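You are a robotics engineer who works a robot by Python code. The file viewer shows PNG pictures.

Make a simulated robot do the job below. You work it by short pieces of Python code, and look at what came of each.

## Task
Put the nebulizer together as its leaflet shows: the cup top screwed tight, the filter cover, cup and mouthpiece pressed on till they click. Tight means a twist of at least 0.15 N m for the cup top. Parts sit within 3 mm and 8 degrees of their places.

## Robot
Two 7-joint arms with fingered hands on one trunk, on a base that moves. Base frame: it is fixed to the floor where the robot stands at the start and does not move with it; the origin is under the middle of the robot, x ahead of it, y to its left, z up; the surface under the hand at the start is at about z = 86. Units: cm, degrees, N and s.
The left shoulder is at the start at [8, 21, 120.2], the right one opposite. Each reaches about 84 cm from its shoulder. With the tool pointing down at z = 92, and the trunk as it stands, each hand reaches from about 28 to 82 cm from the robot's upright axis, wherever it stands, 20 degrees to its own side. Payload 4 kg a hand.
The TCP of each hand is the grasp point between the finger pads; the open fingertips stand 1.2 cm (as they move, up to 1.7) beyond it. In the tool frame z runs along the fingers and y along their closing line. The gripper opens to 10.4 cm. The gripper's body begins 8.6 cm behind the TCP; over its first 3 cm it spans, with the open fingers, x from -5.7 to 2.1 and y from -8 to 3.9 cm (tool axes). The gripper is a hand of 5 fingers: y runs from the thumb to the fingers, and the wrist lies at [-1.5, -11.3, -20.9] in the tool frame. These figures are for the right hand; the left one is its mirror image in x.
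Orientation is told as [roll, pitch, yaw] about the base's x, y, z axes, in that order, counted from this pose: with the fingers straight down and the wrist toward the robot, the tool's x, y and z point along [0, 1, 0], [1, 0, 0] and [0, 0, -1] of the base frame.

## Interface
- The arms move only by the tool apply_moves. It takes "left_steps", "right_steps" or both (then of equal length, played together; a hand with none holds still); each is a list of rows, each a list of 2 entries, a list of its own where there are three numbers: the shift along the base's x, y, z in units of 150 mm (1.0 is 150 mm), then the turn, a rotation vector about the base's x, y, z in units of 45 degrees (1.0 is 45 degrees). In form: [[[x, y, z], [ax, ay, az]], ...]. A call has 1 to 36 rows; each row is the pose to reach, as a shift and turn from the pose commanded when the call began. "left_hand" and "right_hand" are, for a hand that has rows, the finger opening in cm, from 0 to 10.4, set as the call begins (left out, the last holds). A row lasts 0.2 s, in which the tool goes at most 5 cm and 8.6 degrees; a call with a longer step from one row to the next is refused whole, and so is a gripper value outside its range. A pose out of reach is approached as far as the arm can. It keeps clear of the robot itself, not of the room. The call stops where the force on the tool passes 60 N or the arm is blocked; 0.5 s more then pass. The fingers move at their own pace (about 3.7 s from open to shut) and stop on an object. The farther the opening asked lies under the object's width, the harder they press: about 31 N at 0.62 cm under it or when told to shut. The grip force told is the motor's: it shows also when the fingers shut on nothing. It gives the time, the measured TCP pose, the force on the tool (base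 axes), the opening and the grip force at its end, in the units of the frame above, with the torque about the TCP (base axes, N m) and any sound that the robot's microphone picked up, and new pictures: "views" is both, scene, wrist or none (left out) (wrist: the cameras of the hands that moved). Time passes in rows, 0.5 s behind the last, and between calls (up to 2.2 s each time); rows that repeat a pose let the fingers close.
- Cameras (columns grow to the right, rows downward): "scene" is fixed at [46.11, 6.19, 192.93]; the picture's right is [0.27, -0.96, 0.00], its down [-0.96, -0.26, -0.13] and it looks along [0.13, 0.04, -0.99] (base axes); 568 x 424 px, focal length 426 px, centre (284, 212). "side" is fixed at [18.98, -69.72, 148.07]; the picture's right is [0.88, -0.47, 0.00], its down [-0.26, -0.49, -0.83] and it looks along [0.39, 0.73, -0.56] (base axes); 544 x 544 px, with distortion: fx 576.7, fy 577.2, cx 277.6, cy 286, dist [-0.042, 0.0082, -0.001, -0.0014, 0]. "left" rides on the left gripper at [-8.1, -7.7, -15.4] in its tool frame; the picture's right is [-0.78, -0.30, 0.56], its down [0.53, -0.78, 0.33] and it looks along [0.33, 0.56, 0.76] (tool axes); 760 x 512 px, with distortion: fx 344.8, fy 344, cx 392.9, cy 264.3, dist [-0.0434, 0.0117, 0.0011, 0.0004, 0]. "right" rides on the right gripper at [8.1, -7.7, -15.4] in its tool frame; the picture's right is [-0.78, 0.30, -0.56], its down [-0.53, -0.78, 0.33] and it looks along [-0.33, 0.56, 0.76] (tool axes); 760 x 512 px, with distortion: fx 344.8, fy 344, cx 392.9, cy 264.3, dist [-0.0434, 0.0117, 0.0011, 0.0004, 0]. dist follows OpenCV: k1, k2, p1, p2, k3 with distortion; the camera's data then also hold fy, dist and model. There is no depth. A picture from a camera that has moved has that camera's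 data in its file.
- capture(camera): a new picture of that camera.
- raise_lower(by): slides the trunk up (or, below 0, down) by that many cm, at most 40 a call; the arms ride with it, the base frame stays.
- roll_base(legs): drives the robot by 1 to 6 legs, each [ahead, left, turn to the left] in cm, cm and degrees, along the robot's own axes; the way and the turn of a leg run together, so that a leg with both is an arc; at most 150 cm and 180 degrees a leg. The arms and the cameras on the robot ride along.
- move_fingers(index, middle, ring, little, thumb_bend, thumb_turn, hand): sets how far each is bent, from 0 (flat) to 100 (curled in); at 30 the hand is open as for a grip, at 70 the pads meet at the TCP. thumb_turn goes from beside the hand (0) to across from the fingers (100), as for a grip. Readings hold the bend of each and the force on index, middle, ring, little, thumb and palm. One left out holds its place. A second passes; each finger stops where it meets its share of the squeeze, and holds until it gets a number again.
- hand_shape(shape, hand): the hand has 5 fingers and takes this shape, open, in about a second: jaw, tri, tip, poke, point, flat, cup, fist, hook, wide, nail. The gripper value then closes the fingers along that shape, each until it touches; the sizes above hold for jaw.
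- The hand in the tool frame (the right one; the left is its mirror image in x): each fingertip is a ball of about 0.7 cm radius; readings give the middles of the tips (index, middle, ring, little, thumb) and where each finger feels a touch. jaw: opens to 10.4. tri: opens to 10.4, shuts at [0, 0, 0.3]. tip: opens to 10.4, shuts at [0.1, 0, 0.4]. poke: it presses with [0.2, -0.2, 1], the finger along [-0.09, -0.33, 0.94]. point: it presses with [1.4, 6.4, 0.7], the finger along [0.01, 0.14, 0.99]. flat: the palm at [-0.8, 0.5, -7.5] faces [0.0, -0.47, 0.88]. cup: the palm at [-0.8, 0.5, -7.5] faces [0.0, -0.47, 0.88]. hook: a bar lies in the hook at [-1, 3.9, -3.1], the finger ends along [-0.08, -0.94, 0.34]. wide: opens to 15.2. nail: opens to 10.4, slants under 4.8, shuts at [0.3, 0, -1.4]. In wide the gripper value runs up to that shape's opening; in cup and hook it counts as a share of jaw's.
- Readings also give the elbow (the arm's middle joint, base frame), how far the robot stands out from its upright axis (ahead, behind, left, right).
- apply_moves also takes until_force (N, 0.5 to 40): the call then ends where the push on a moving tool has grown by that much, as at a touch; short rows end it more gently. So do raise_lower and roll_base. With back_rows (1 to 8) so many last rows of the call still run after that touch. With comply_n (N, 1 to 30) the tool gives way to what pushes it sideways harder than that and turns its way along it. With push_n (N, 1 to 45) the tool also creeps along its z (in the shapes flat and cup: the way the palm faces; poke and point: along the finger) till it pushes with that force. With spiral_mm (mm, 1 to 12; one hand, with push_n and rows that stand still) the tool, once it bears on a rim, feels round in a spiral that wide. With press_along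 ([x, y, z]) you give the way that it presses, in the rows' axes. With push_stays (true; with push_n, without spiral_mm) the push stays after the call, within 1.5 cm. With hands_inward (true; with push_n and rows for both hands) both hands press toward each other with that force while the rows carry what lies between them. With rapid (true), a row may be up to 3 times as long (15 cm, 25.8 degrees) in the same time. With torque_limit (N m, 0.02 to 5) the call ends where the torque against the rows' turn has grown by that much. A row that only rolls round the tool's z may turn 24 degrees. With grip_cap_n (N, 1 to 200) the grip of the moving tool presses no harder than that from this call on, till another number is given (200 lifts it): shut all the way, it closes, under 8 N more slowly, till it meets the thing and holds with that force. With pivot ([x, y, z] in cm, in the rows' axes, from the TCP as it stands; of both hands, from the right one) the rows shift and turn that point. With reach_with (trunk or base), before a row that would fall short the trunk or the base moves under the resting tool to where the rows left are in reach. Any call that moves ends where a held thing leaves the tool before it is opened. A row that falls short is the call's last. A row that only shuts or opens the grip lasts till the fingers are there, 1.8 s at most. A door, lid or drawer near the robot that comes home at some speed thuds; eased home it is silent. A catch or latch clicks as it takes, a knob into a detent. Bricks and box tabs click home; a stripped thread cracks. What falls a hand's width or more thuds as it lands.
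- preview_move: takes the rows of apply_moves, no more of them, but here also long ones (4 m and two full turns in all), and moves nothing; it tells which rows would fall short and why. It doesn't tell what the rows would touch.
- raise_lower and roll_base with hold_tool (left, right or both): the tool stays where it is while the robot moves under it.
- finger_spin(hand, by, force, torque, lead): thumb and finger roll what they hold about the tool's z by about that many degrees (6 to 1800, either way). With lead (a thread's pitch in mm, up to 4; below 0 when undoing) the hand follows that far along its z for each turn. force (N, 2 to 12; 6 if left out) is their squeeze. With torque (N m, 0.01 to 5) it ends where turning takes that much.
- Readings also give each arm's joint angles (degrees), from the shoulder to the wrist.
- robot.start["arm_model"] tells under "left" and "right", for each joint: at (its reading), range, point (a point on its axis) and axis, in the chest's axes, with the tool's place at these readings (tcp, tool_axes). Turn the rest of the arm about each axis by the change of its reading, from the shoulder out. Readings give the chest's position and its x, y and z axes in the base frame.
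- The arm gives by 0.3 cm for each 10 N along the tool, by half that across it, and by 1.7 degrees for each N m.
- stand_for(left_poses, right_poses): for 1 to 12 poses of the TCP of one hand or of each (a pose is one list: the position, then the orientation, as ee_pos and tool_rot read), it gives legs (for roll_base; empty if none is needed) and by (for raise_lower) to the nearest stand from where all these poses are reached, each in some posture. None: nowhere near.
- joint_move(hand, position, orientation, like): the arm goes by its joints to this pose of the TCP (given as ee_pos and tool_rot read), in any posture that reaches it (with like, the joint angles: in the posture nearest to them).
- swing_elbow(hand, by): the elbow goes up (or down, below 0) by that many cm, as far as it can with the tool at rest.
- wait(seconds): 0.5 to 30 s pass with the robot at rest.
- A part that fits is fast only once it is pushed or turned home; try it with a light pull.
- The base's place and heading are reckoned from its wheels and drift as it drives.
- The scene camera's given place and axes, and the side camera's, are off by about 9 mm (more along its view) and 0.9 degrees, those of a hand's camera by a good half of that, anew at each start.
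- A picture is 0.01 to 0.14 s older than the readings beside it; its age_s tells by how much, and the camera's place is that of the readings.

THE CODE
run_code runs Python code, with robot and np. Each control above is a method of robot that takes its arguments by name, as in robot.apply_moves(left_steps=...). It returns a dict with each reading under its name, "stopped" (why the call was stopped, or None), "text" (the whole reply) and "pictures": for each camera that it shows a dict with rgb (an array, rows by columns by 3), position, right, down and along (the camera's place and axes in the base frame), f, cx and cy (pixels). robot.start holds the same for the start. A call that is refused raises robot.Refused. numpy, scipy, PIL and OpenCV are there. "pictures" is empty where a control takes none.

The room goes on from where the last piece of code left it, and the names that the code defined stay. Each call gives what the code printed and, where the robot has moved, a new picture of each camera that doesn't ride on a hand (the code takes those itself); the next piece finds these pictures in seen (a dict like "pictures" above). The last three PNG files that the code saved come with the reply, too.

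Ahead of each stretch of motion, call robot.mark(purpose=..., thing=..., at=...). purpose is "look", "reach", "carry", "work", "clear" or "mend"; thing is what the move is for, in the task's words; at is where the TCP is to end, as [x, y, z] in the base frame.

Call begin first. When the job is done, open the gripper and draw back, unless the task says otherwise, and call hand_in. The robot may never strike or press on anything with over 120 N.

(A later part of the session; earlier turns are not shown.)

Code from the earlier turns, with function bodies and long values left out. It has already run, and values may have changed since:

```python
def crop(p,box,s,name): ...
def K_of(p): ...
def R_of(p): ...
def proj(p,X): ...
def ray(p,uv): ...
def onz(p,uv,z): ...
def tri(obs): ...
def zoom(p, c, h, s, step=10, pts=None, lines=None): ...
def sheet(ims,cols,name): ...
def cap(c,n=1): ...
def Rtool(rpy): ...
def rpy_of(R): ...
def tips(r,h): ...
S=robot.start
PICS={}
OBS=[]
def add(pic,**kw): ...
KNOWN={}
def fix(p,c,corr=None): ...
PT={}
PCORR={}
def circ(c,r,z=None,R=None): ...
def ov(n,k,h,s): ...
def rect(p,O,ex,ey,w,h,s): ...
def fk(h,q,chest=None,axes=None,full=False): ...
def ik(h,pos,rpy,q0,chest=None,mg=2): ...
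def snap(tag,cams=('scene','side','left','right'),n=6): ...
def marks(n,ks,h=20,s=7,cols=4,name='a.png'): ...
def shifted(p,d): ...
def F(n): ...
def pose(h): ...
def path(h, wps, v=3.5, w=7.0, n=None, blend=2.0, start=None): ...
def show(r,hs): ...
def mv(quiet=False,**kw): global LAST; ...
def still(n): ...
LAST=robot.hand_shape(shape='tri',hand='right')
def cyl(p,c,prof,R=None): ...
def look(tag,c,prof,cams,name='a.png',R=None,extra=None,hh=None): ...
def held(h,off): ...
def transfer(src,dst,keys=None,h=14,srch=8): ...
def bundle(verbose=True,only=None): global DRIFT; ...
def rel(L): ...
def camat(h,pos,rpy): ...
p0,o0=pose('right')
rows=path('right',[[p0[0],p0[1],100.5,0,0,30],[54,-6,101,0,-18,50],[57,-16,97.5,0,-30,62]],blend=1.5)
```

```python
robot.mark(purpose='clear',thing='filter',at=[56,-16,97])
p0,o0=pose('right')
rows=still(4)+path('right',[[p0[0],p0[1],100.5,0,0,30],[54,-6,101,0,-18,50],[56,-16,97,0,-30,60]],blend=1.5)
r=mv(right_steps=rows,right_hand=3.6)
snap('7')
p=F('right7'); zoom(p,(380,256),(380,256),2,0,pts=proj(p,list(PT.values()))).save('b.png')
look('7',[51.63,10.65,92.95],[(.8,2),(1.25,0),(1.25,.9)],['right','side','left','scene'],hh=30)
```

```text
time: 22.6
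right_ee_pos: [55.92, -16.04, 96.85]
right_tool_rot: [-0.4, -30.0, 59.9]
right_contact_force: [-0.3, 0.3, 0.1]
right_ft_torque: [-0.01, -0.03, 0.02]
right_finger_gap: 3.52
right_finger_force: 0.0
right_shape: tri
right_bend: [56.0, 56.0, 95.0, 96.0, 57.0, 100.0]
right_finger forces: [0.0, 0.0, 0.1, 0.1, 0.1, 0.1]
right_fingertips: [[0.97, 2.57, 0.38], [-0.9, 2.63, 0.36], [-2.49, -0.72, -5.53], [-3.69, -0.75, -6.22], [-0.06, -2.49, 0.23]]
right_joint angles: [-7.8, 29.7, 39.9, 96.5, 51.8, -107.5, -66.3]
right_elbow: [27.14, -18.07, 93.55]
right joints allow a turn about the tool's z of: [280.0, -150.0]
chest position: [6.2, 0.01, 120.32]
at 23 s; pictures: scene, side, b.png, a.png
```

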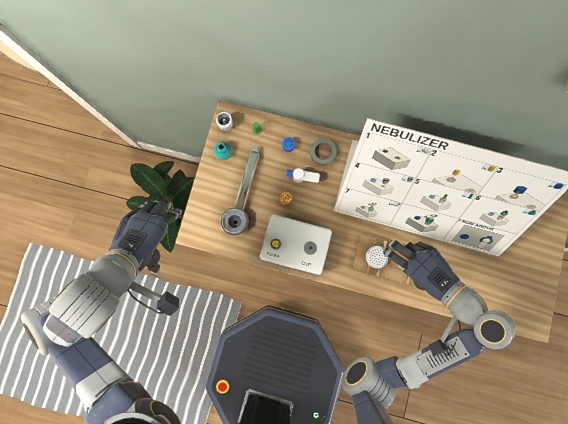

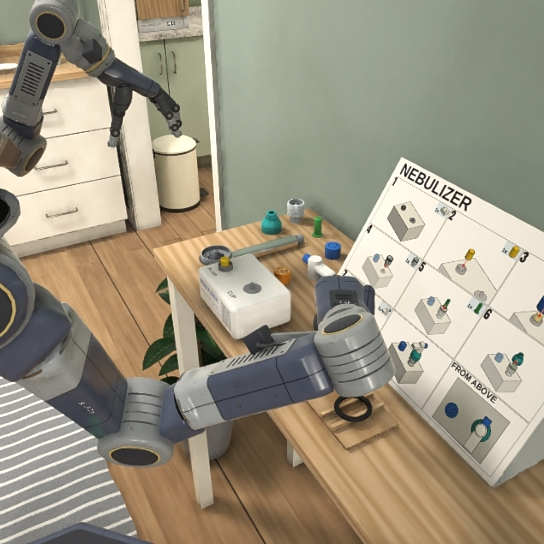

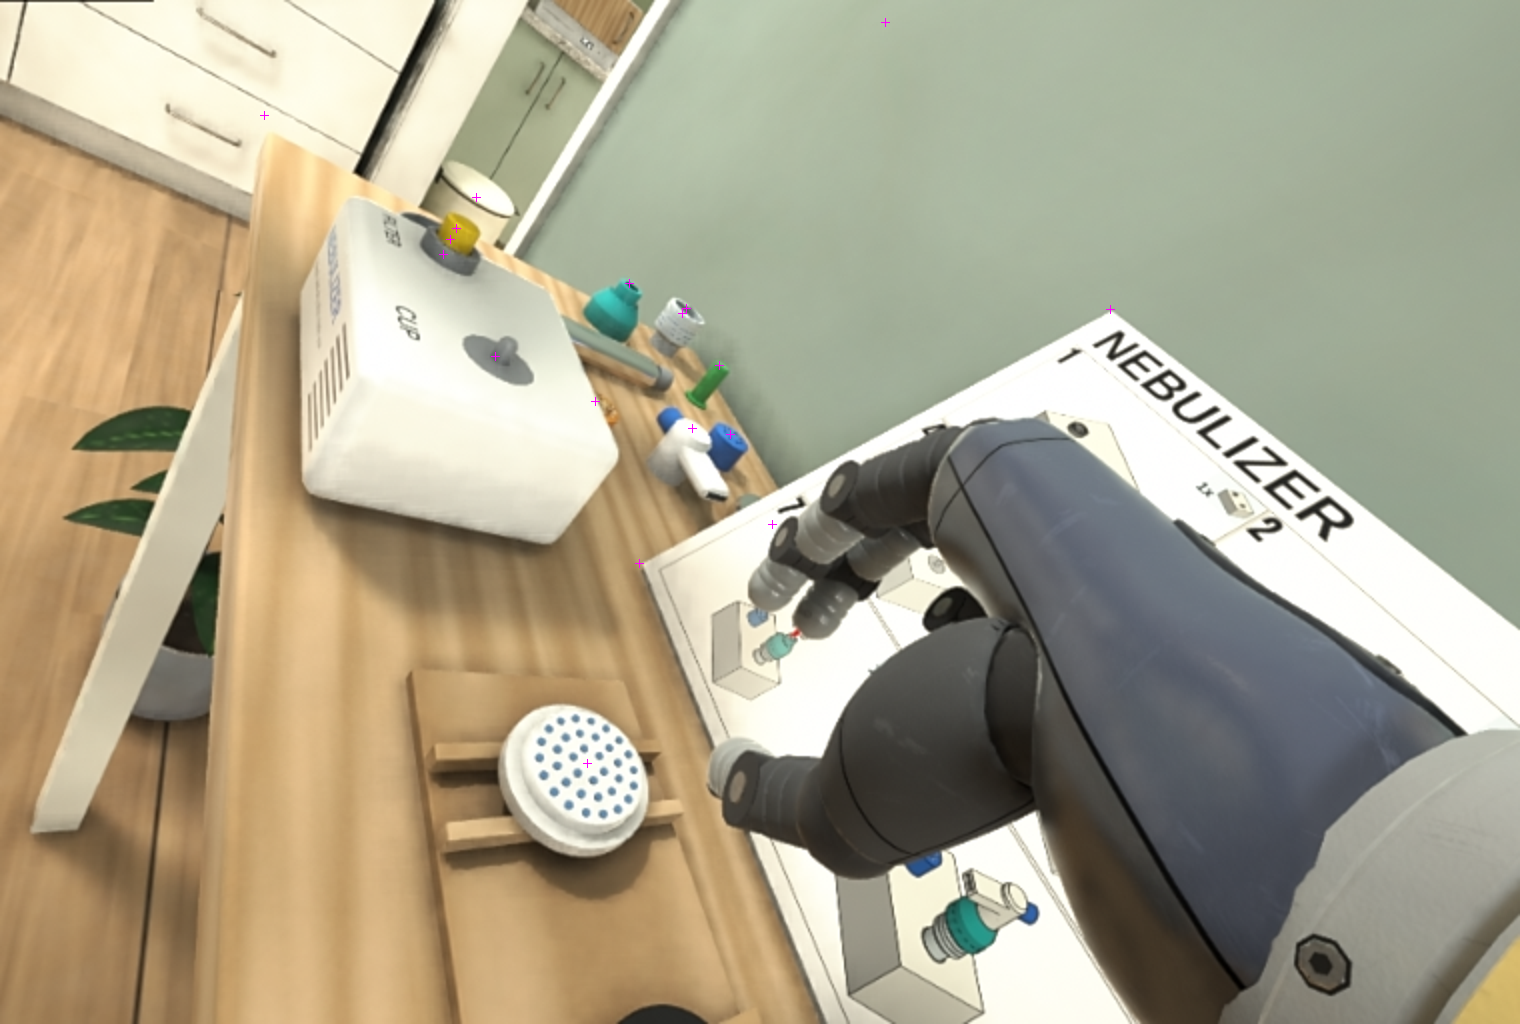

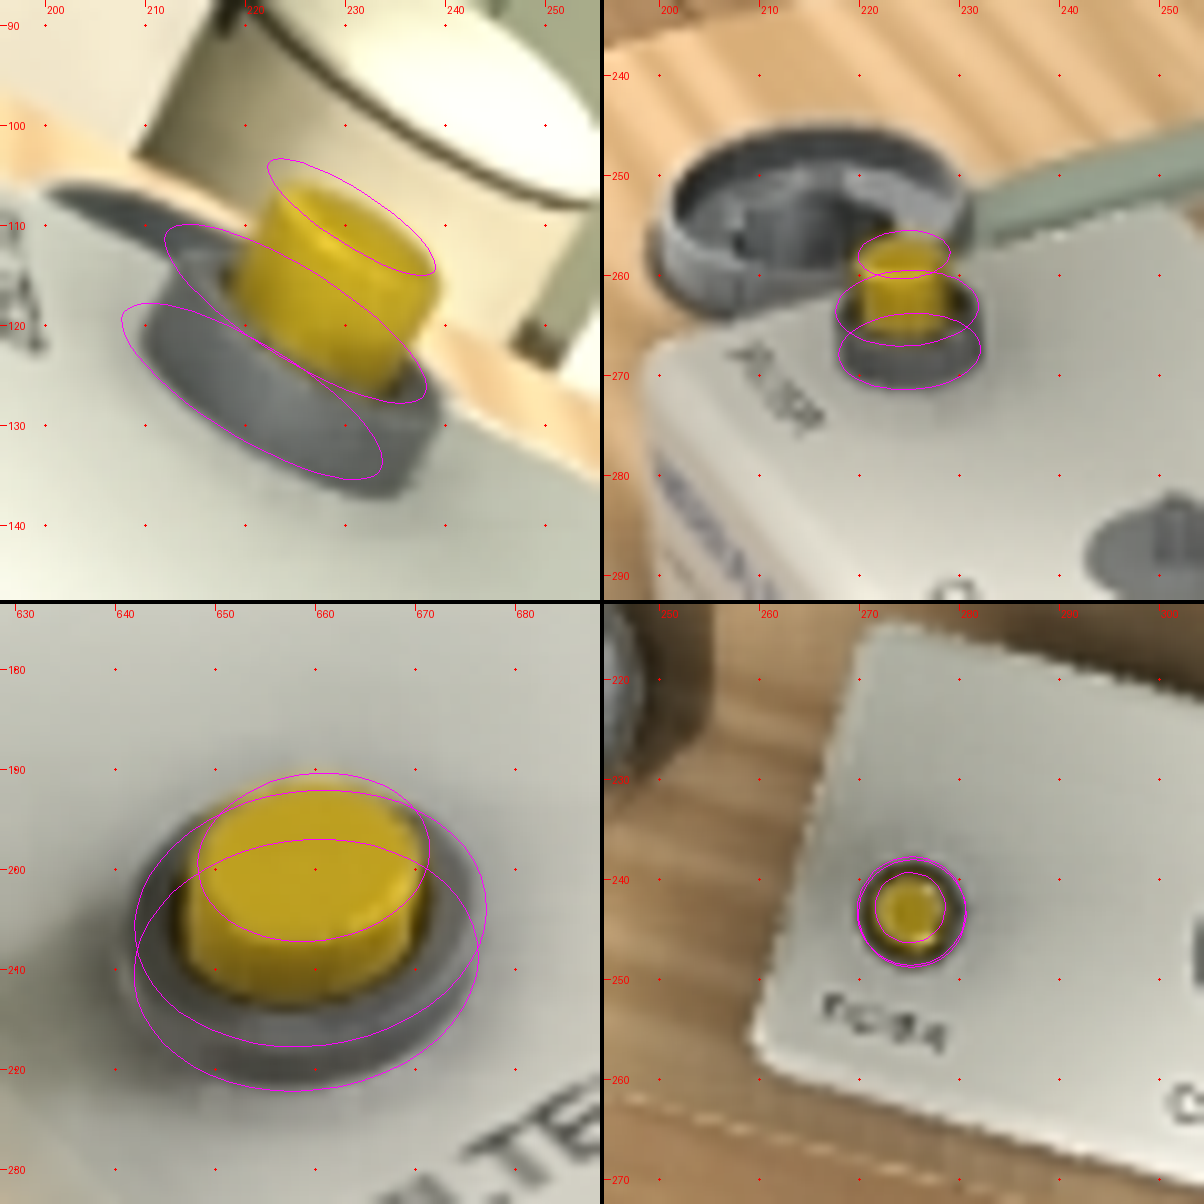

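```python
marks('right7',['disc','cover','green','teal','cuprim','mouth','L1','L2','plate'],25,8,3,'a.png')
for z in (90.5,91.5): print(onz(F('scene3'),(470,250),z)-[57.21,-33.43,87.84], onz(F('scene3'),(461,252),z)-[57.21,-33.43,87.84])
print(onz(F('scene3'),(474,256),97)-[57.21,-33.43,87.84])
zoom(F('right7'),(290,70),70,8,10).save('b.png')
```

```text
[ 5.78 -0.68  2.66] [4.73 1.26 2.66]
[ 5.61 -0.28  3.66] [4.57 1.64 3.66]
[3.64 0.77 9.16]
at 23 s; pictures: a.png, b.png
```

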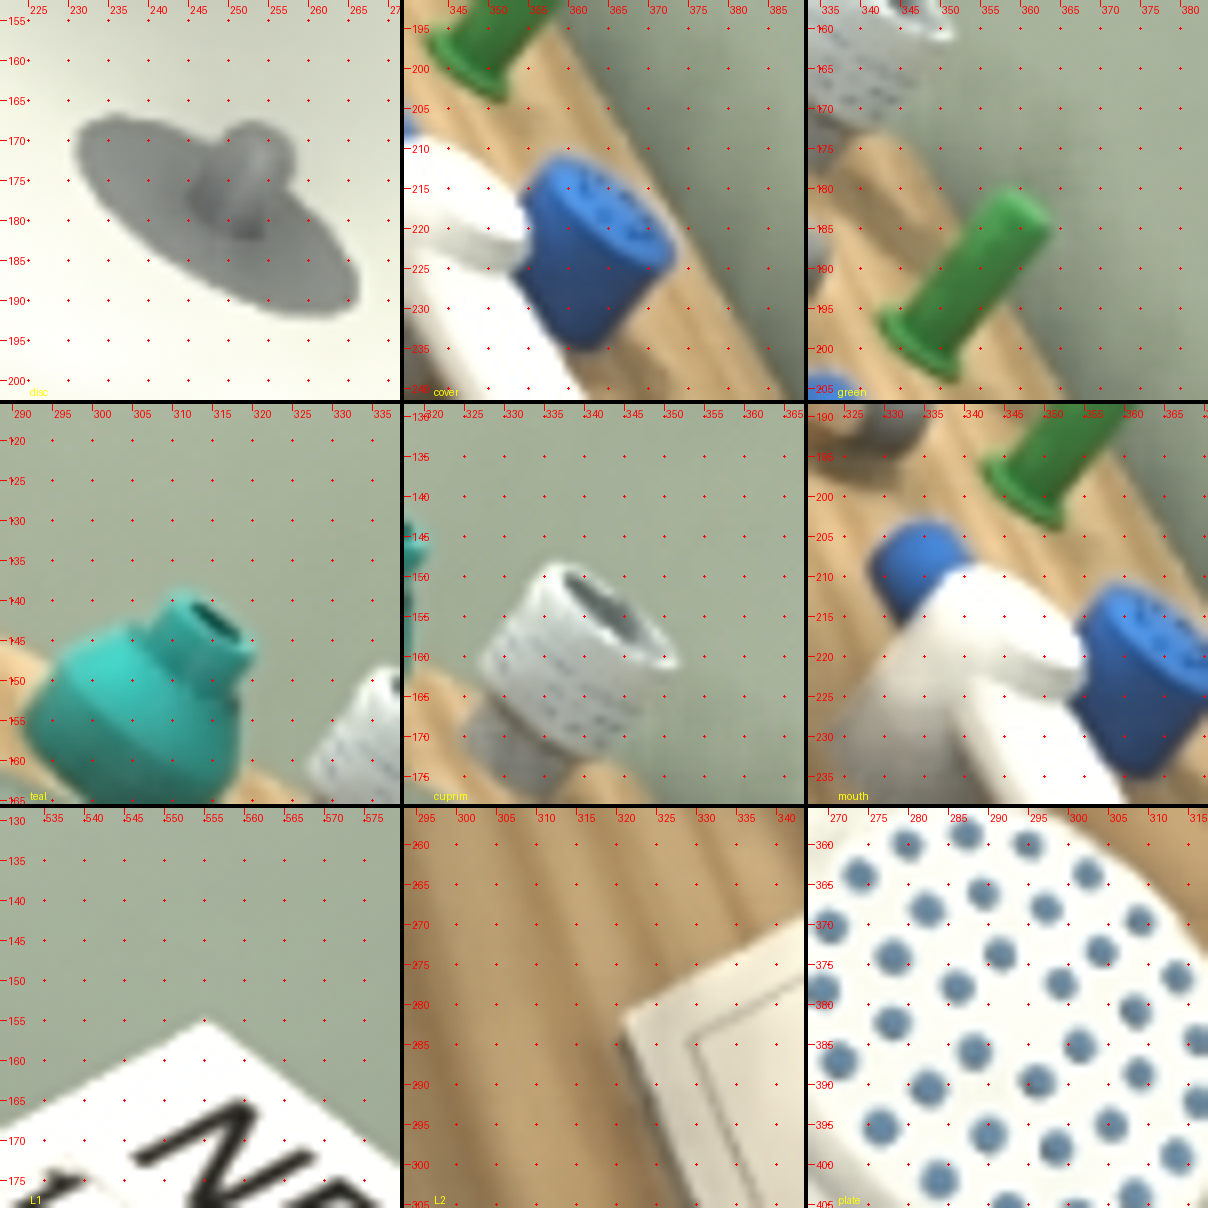

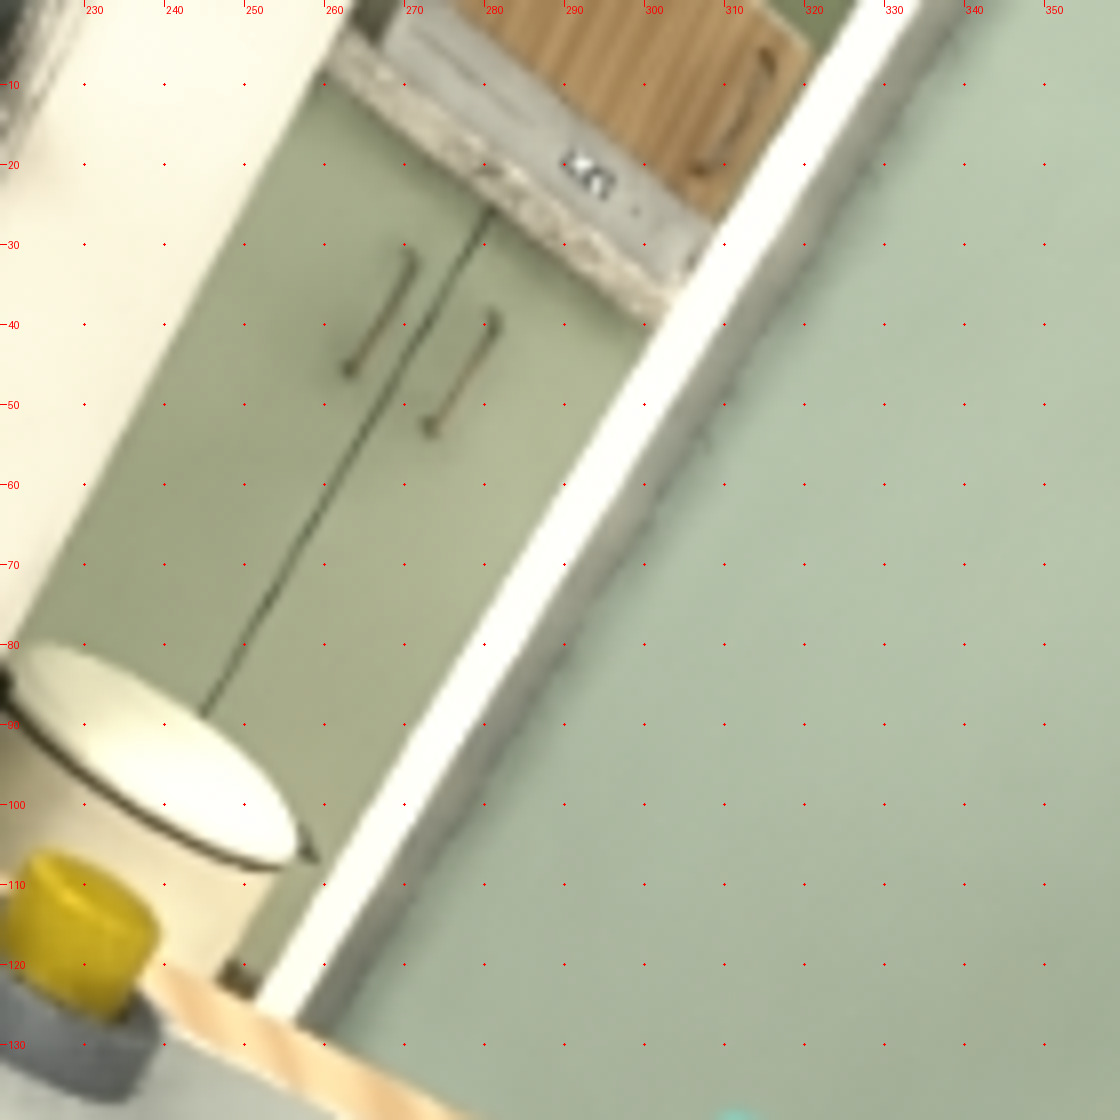

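```python
add('right7',disc=(248.6,179.5),cover=(365.6,217.7),green=(359.7,182.8),teal=(315.4,142.8),cuprim=(343.6,155.0),mouth=(346.6,215.3,.7),L1=(555.3,154.6),L2=(320.6,281.6),plate=(293.7,381.6))
OBS[:]=[o for o in OBS if o[1]!='tc']
bundle(only=['cover','disc','ftop','fh','cuprim','green','teal','mouth'])
def ony(p,uv,y):
    v=ray(p,uv); return p['position']+v*(y-p['position'][1])/v[1]
print([ony(F('right7'),uv,88) for uv in[(301,63),(270,116),(294,64)]])
print(onz(F('scene0'),(136.5,141),8),onz(F('scene0'),(199,156.7),8),onz(F('scene0'),(198,162.5),0),onz(F('scene0'),(142,148),0))
sheet([rect(F(n),[90,40,86],[0,-1,0],[-1,0,0],44,14,25) for n in('scene0','left1','right1','right5')],1,'a.png')
```

```text
side5 rms 0.51 [('y5t', [-0.3, 0.9])] 0
scene [-0.17  0.23  0.79 -0.42  0.44  0.52] [0.29 0.35 0.25 0.2  0.17 0.13]
side [-0.1   0.17  0.45  0.56 -0.13  0.07] [0.22 0.24 0.23 0.14 0.14 0.14]
left [ 0.28 -0.3  -0.13  0.07  0.08  0.16] [0.18 0.14 0.12 0.16 0.17 0.14]
right [ 0.18 -0.49 -0.03 -0.24 -0.15  0.26] [0.08 0.1  0.09 0.14 0.11 0.11]
cover [77.21 14.91 88.42] [0.13 0.13 0.14]
cuprim [78.13 31.93 90.54] [0.16 0.17 0.16]
disc [53.03  2.74 92.99] [0.08 0.09 0.11]
fh [51.71 10.69 92.96] [0.09 0.1  0.12]
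ftop [51.65 10.71 93.83] [0.09 0.1  0.13]
green [79.04 23.89 89.97] [0.14 0.15 0.15]
mouth [70.02 10.3  89.78] [0.11 0.12 0.14]
teal [71.24 30.57 90.27] [0.15 0.16 0.16]
[array([83.95, 88.  , 92.07]), array([84.43, 88.  , 73.18]), array([82.41, 88.  , 90.63])]
[83.57 87.13  8.  ] [84.35 57.94  8.  ] [83.25 59.79  0.  ] [82.71 87.07  0.  ]
at 23 s; pictures: a.png
```

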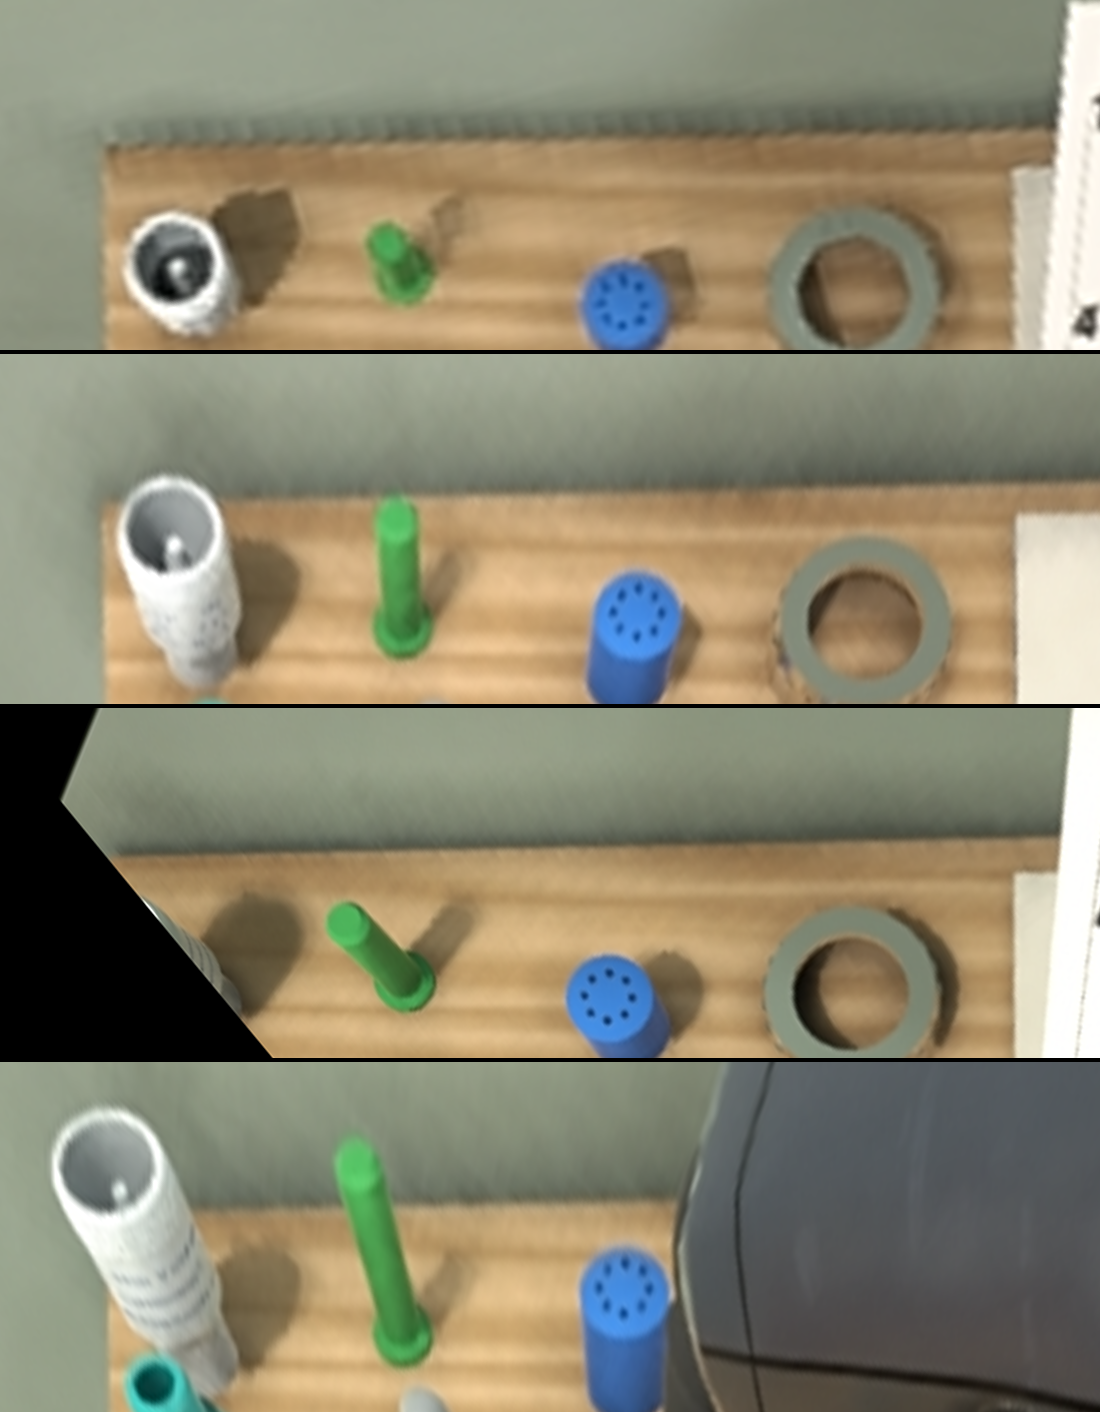

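```python
c=PT['cover']
robot.mark(purpose='reach',thing='filter cover',at=[c[0]-.1,c[1],87.9])
LAST=robot.hand_shape(shape='tri',hand='left')
rows=path('left',[[c[0]-2,c[1]+1,99,0,0,0],[c[0]-.1,c[1],91.5,0,0,0]])
print(len(rows),robot.preview_move(left_steps=rows)['text'])
r=mv(left_steps=rows,left_hand=5.0)
snap('8')
p=F('left8'); zoom(p,(380,256),(380,256),2,0,pts=proj(p,np.vstack([list(PT.values()),tips(LAST,'left')]))).save('b.png')
q=proj(p,tips(LAST,'left')); print(q)
sheet([zoom(p,proj(p,PT[k])[0],40,6,5) for k in('cover','mouth','ring')]+[zoom(p,(q[0]+q[1])/2,40,6,5),zoom(p,q[4],40,6,5),zoom(p,proj(p,PT['orange'])[0],40,6,5)],3,'a.png')
```

```text
15 every row is in reach
left fingertips at the last pose, as now bent (base frame): [[82.9, 13.9, 91.3], [83.0, 15.7, 91.2], [76.4, 17.3, 96.9], [76.2, 18.4, 97.3], [71.2, 14.8, 91.4]]
time: 27.6
left_ee_pos: [77.06, 14.75, 91.47]
left_tool_rot: [-0.1, 0.1, 0.0]
left_contact_force: [0.5, -0.6, 0.4]
left_ft_torque: [0.0, 0.0, 0.0]
left_finger_gap: 4.96
left_finger_force: 0.0
left_shape: tri
left_bend: [51.0, 51.0, 95.0, 96.0, 50.0, 100.0]
left_finger forces: [0.0, 0.0, 0.0, 0.0, 0.0, 0.1]
left_fingertips: [[-0.89, 3.24, 0.41], [0.91, 3.17, 0.35], [2.5, -0.7, -5.61], [3.54, -0.79, -6.15], [-0.01, -3.27, 0.28]]
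left_joint angles: [18.7, 70.2, -67.4, 51.8, 41.9, -61.8, 32.0]
left_elbow: [39.69, 31.82, 109.86]
left joints allow a turn about the tool's z of: [60.0, -60.0]
chest position: [6.31, 0.08, 120.19]
[[387.35 282.32]
 [364.64 297.91]
 [276.21 353.67]
 [251.09 364.18]
 [409.2  394.13]]
at 28 s; pictures: scene, side, b.png, a.png
```

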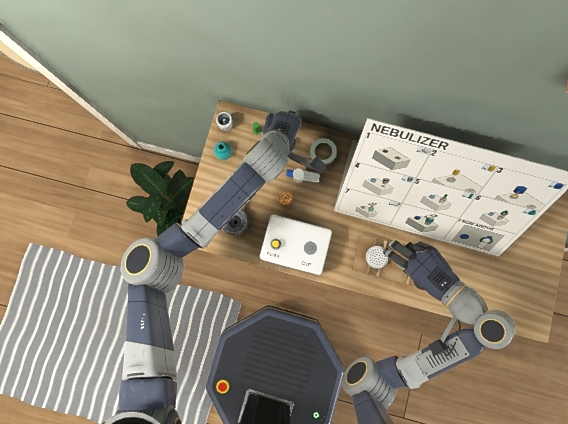

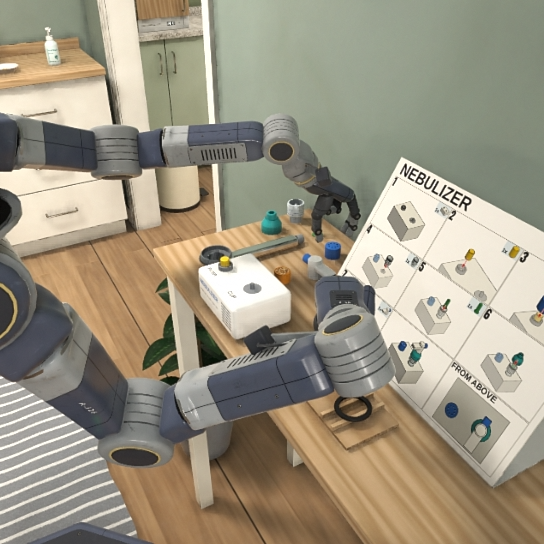

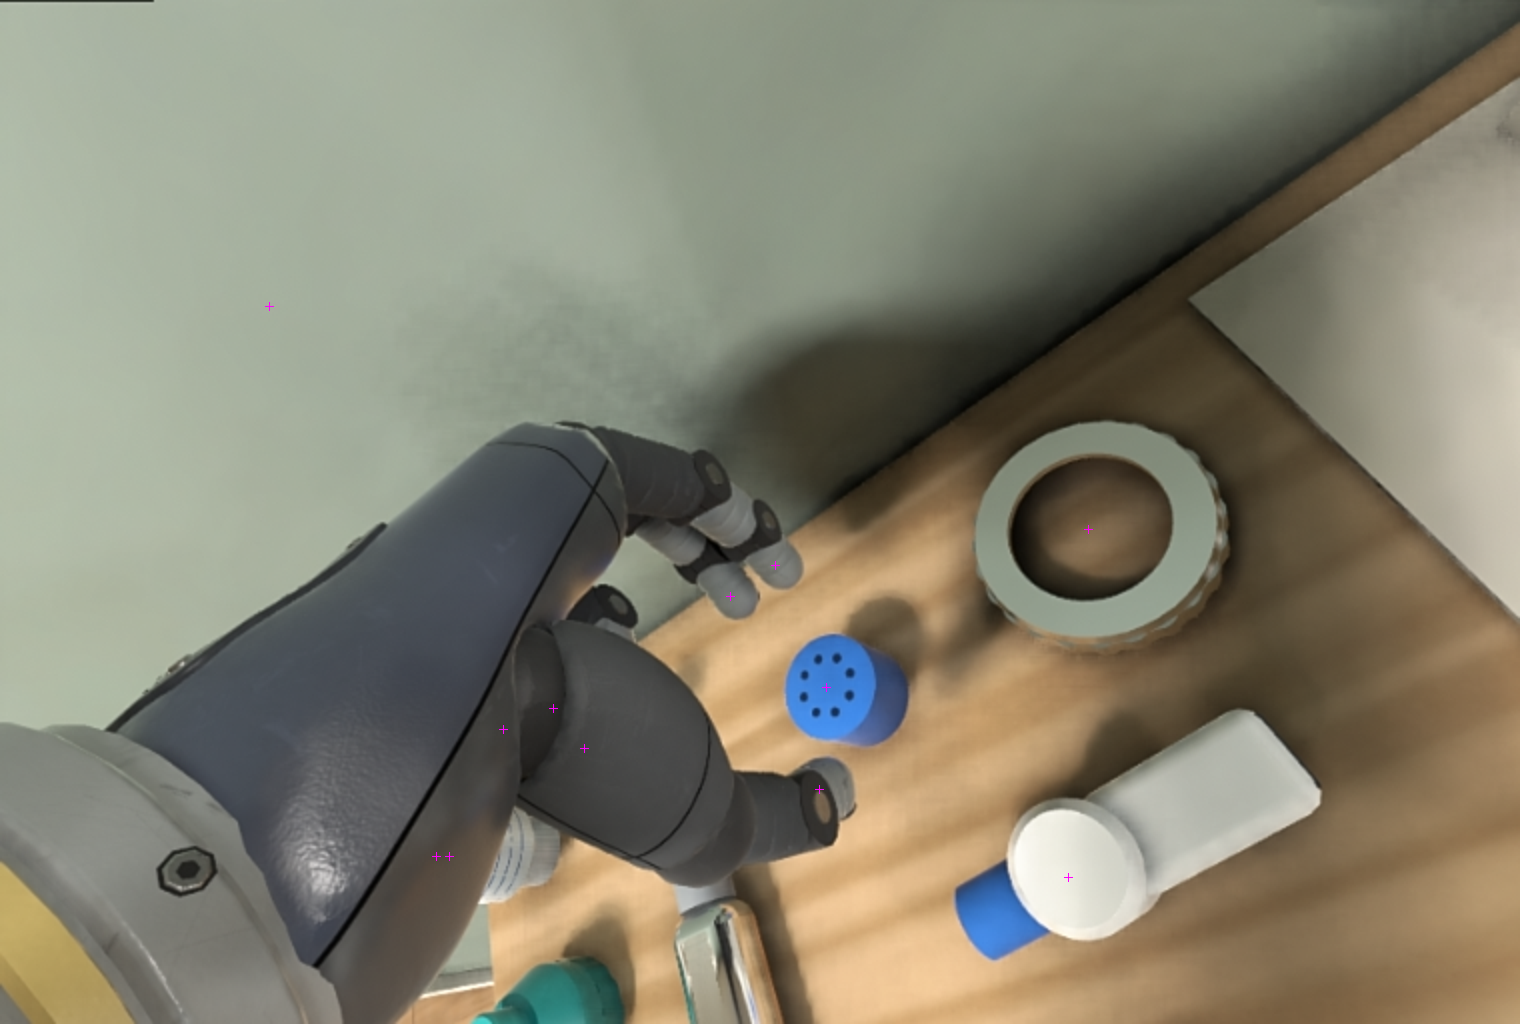

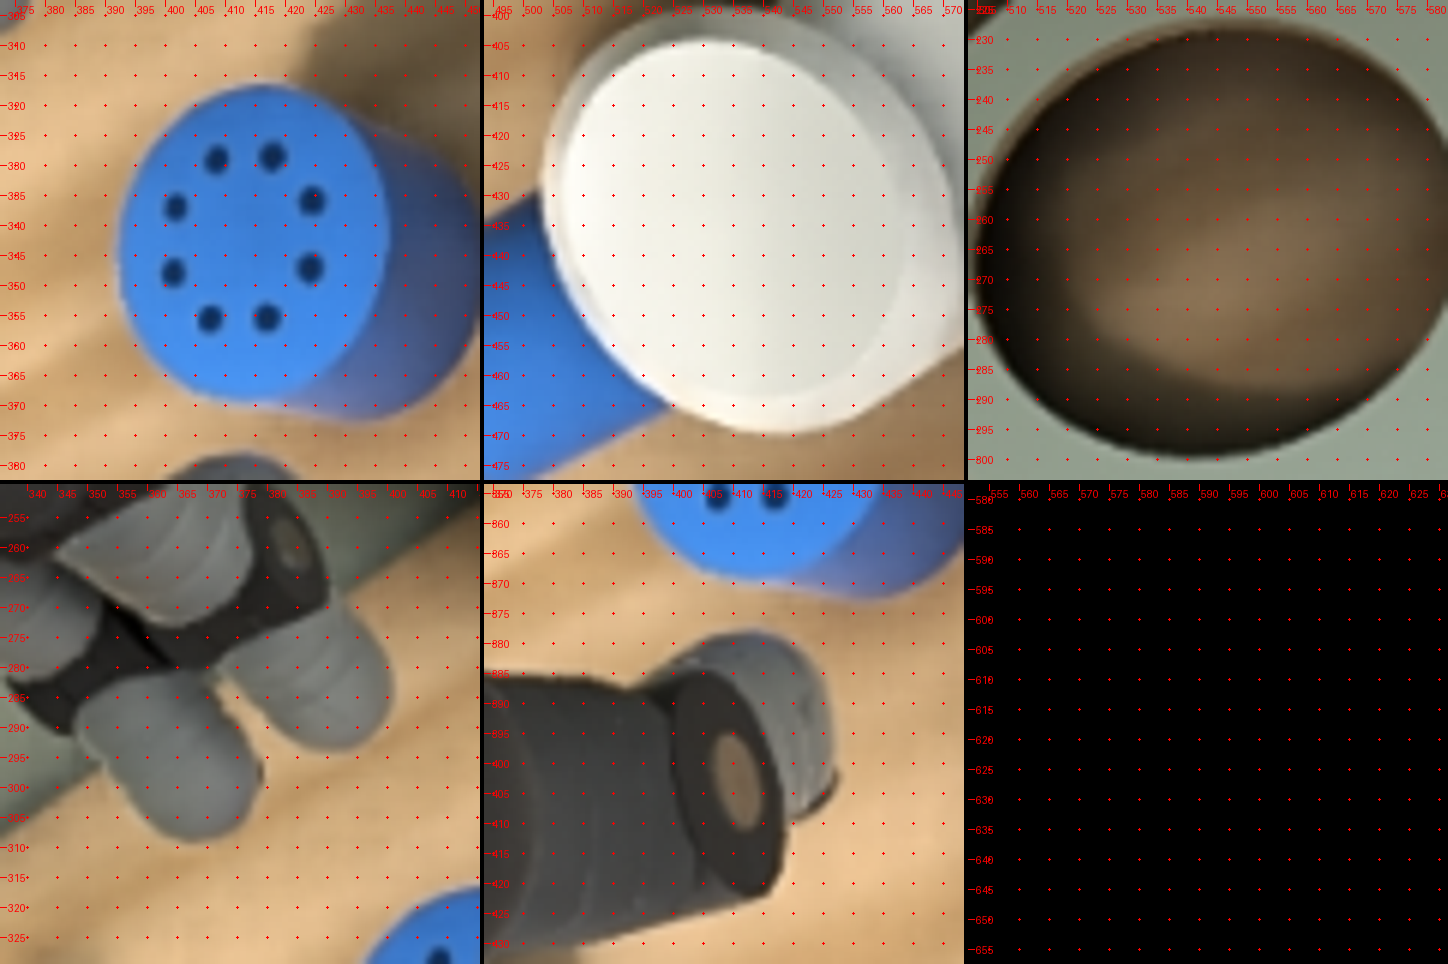

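```python
T=tips(LAST,'left')
KNOWN['li8']=(T[0],0.07);KNOWN['lm8']=(T[1],0.07);KNOWN['lt8']=(T[4],0.07)
add('left8',cover=(412.7,342.0),mouth=(535,433.5,1),ring=(544.5,263.8,1),li8=(389.6,282.4,1),lm8=(367.3,297.5,1),lt8=(412,392.8,1.5))
bundle(only=['cover','disc','ftop','fh','cuprim','green','teal','mouth']); print(PCORR['left8'])
c=PT['cover']
r=mv(left_steps=path('left',[[c[0]-.1,c[1],87.85,0,0,0]],v=1.5))
snap('9',('left','side'))
look('9',[c[0],c[1],86],[(1.6,0),(1.6,2.3)],['left','side'])
```

```text
side5 rms 0.51 [('y5t', [-0.3, 0.9])] 0
left8 rms 0.48 [('mouth', [-0.6, 1.2])] [-0.    0.02 -0.01 -0.01 -0.02 -0.01]
scene [-0.13  0.25  0.62 -0.46  0.48  0.49] [0.29 0.35 0.2  0.19 0.16 0.1 ]
side [-0.12  0.2   0.36  0.52 -0.15  0.06] [0.21 0.24 0.21 0.13 0.12 0.13]
left [ 0.15 -0.28 -0.19  0.06  0.06  0.13] [0.11 0.1  0.1  0.13 0.14 0.11]
right [ 0.2  -0.52 -0.06 -0.26 -0.15  0.22] [0.07 0.09 0.08 0.12 0.1  0.1 ]
cover [77.29 14.99 88.44] [0.07 0.07 0.12]
cuprim [78.23 32.03 90.56] [0.11 0.1  0.14]
disc [53.07  2.79 93.  ] [0.06 0.06 0.1 ]
fh [51.75 10.75 92.96] [0.06 0.07 0.11]
ftop [51.69 10.77 93.83] [0.07 0.07 0.12]
green [79.14 23.98 89.99] [0.09 0.09 0.13]
mouth [70.12 10.35 89.76] [0.07 0.07 0.13]
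teal [71.32 30.67 90.29] [0.1  0.1  0.14]
[-0.    0.02 -0.01 -0.01 -0.02 -0.01]
time: 28.9
left_ee_pos: [77.27, 15.06, 87.92]
left_tool_rot: [0.0, 0.2, 0.0]
left_contact_force: [0.4, -0.2, -0.4]
left_ft_torque: [-0.01, 0.0, 0.02]
left_finger_gap: 4.96
left_finger_force: 0.0
left_shape: tri
left_bend: [51.0, 51.0, 95.0, 96.0, 50.0, 100.0]
left_finger forces: [0.0, 0.0, 0.1, 0.0, 0.1, 0.0]
left_fingertips: [[-0.89, 3.24, 0.41], [0.91, 3.17, 0.35], [2.5, -0.7, -5.61], [3.54, -0.79, -6.15], [-0.01, -3.27, 0.28]]
left_joint angles: [18.0, 67.0, -67.8, 48.8, 40.2, -57.5, 31.4]
left_elbow: [39.3, 31.33, 107.91]
left joints allow a turn about the tool's z of: [60.0, -60.0]
chest position: [6.31, 0.08, 120.19]
at 29 s; pictures: scene, side, a.png
```

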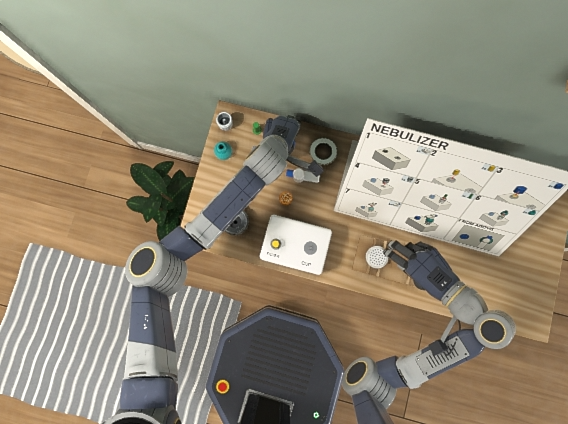

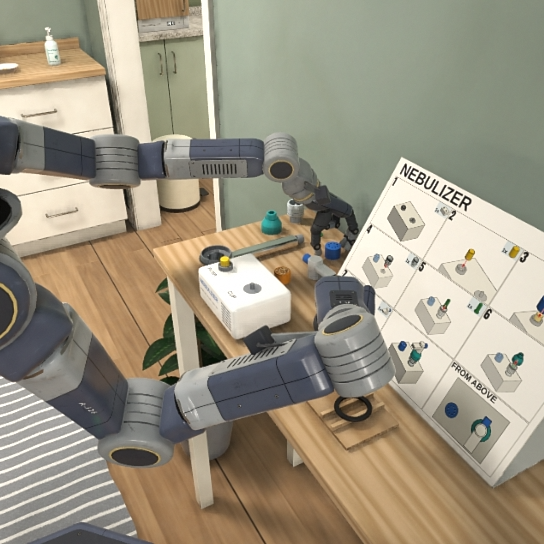

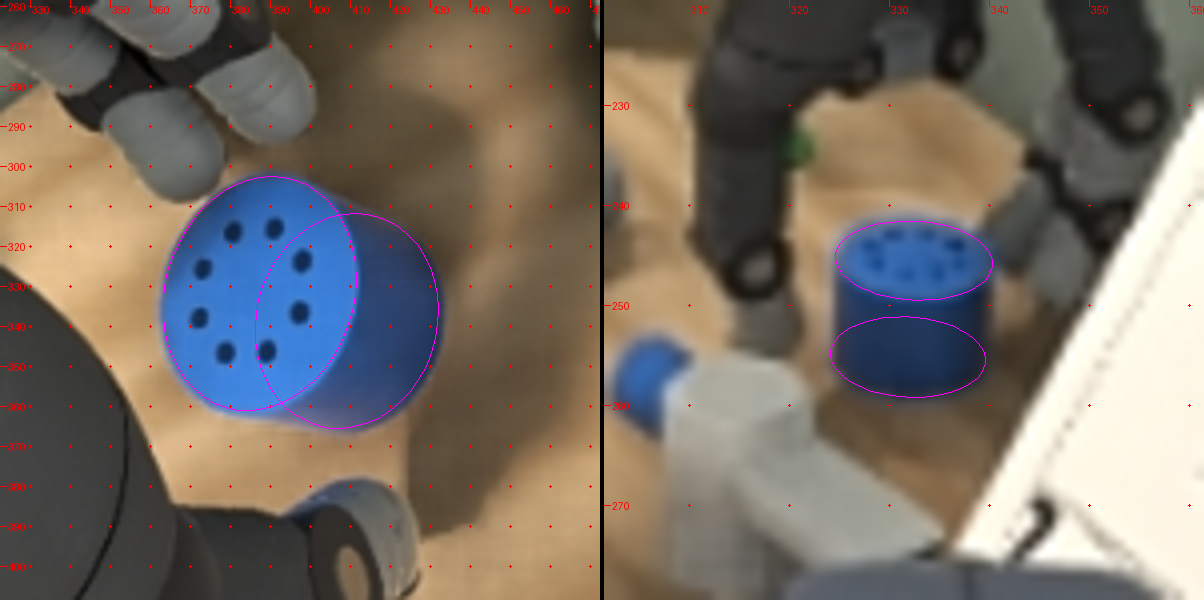

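```python
r=mv(left_steps=still(3),left_hand=0,grip_cap_n=22)
snap('10',('left','side'))
look('10',[c[0],c[1],86],[(1.63,0),(1.63,2.3)],['left','side'])
```

```text
time: 31.0
left_ee_pos: [77.28, 15.07, 87.95]
left_tool_rot: [-0.1, 0.1, 0.0]
left_contact_force: [-0.6, 0.3, 1.1]
left_mean force: [-0.03, -0.05, -0.1]
left_ft_torque: [-0.02, -0.03, 0.03]
left_finger_gap: 2.12
left_finger_force: 22.0
left_shape: tri
left_bend: [62.0, 61.0, 100.0, 100.0, 59.0, 100.0]
left_finger forces: [10.6, 9.4, 0.0, 0.0, 20.0, 0.0]
left_fingertips: [[-1.01, 1.67, 0.39], [0.77, 1.84, 0.34], [2.53, -0.64, -6.35], [3.58, -0.76, -6.75], [0.12, -2.24, 0.37]]
left_touch: [[-0.75, 1.3, 0.3], [0.54, 1.48, 0.37], -, -, [0.22, -1.7, 0.28]]
left_joint angles: [18.1, 67.1, -67.8, 48.9, 40.2, -57.5, 31.5]
left_elbow: [39.37, 31.23, 108.01]
left joints allow a turn about the tool's z of: [60.0, -60.0]
chest position: [6.31, 0.08, 120.19]
at 31 s; pictures: scene, side, a.png
```

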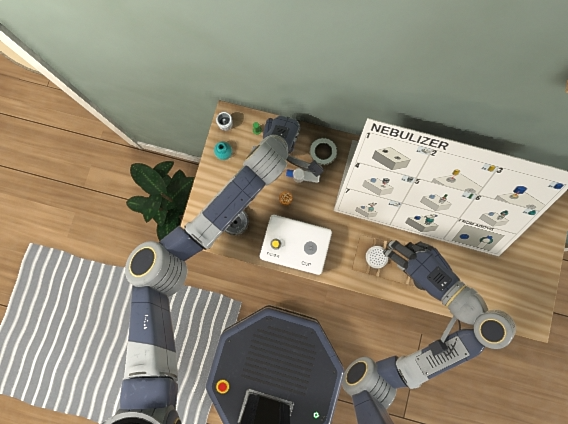

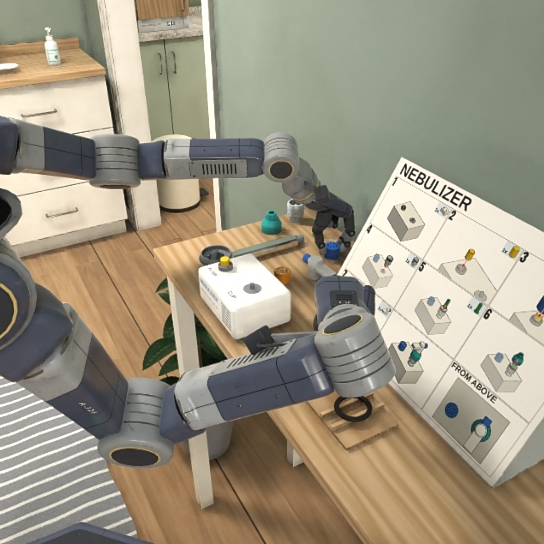

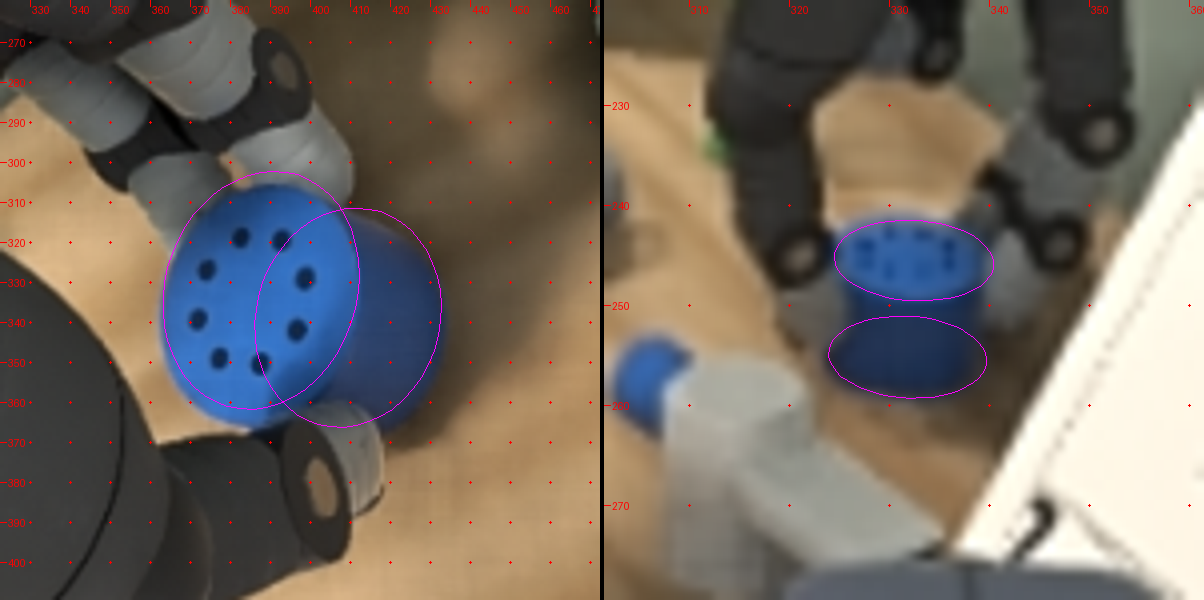

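```python
FS=np.array([51.71,10.76,92.97])
t=np.array([FS[0],FS[1],97.4])-Rtool([0,0,-20])@np.array([0,-.15,0])
robot.mark(purpose='carry',thing='filter cover',at=[t[0],t[1],95.0])
p0,_=pose('left')
rows=path('left',[[p0[0]-.5,p0[1],96,0,0,0],[62,12.5,101,0,0,-12],[t[0],t[1],101,0,0,-20],[t[0],t[1],t[2],0,0,-20]],blend=1.8)
pv=robot.preview_move(left_steps=rows)['text']; print(len(rows),pv)
assert 'every row is in reach' in pv
r=mv(left_steps=rows)
snap('11')
look('11',held('left',[0,-.15,1.95]),[(1.63,0),(1.63,2.3)],['left','side','right'],extra=[(FS,[(1.25,0),(1.25,.9)])],hh=60)
p=F('left11'); zoom(p,(380,256),(380,256),2,0,pts=proj(p,np.vstack([list(PT.values())]))).save('b.png')
```

```text
13 every row is in reach
left fingertips at the last pose, as now bent (base frame): [[53.0, 9.2, 97.0], [53.7, 10.8, 97.0], [51.9, 13.3, 103.7], [52.2, 14.3, 104.2], [49.7, 11.5, 97.1]]
time: 34.0
left_ee_pos: [51.78, 10.74, 97.43]
left_tool_rot: [0.3, -0.1, -20.0]
left_contact_force: [-0.1, -0.7, 0.0]
left_ft_torque: [-0.02, 0.04, -0.01]
left_finger_gap: 2.11
left_finger_force: 22.4
left_shape: tri
left_bend: [62.0, 62.0, 100.0, 100.0, 58.0, 100.0]
left_finger forces: [12.1, 11.8, 0.1, 0.1, 21.8, 0.1]
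left_fingertips: [[-0.78, 1.76, 0.42], [0.85, 1.81, 0.37], [2.67, -0.41, -6.55], [3.68, -0.51, -7.14], [-0.05, -2.21, 0.24]]
left_touch: [[-0.68, 1.37, 0.41], [0.62, 1.44, 0.35], -, -, [0.11, -1.67, 0.34]]
left_joint angles: [45.2, 61.4, -75.7, 117.2, 43.9, -86.2, 39.1]
left_elbow: [31.19, 40.85, 105.2]
left joints allow a turn about the tool's z of: [210.0, -130.0]
chest position: [6.28, 0.01, 120.19]
at 34 s; pictures: scene, side, a.png, b.png
```

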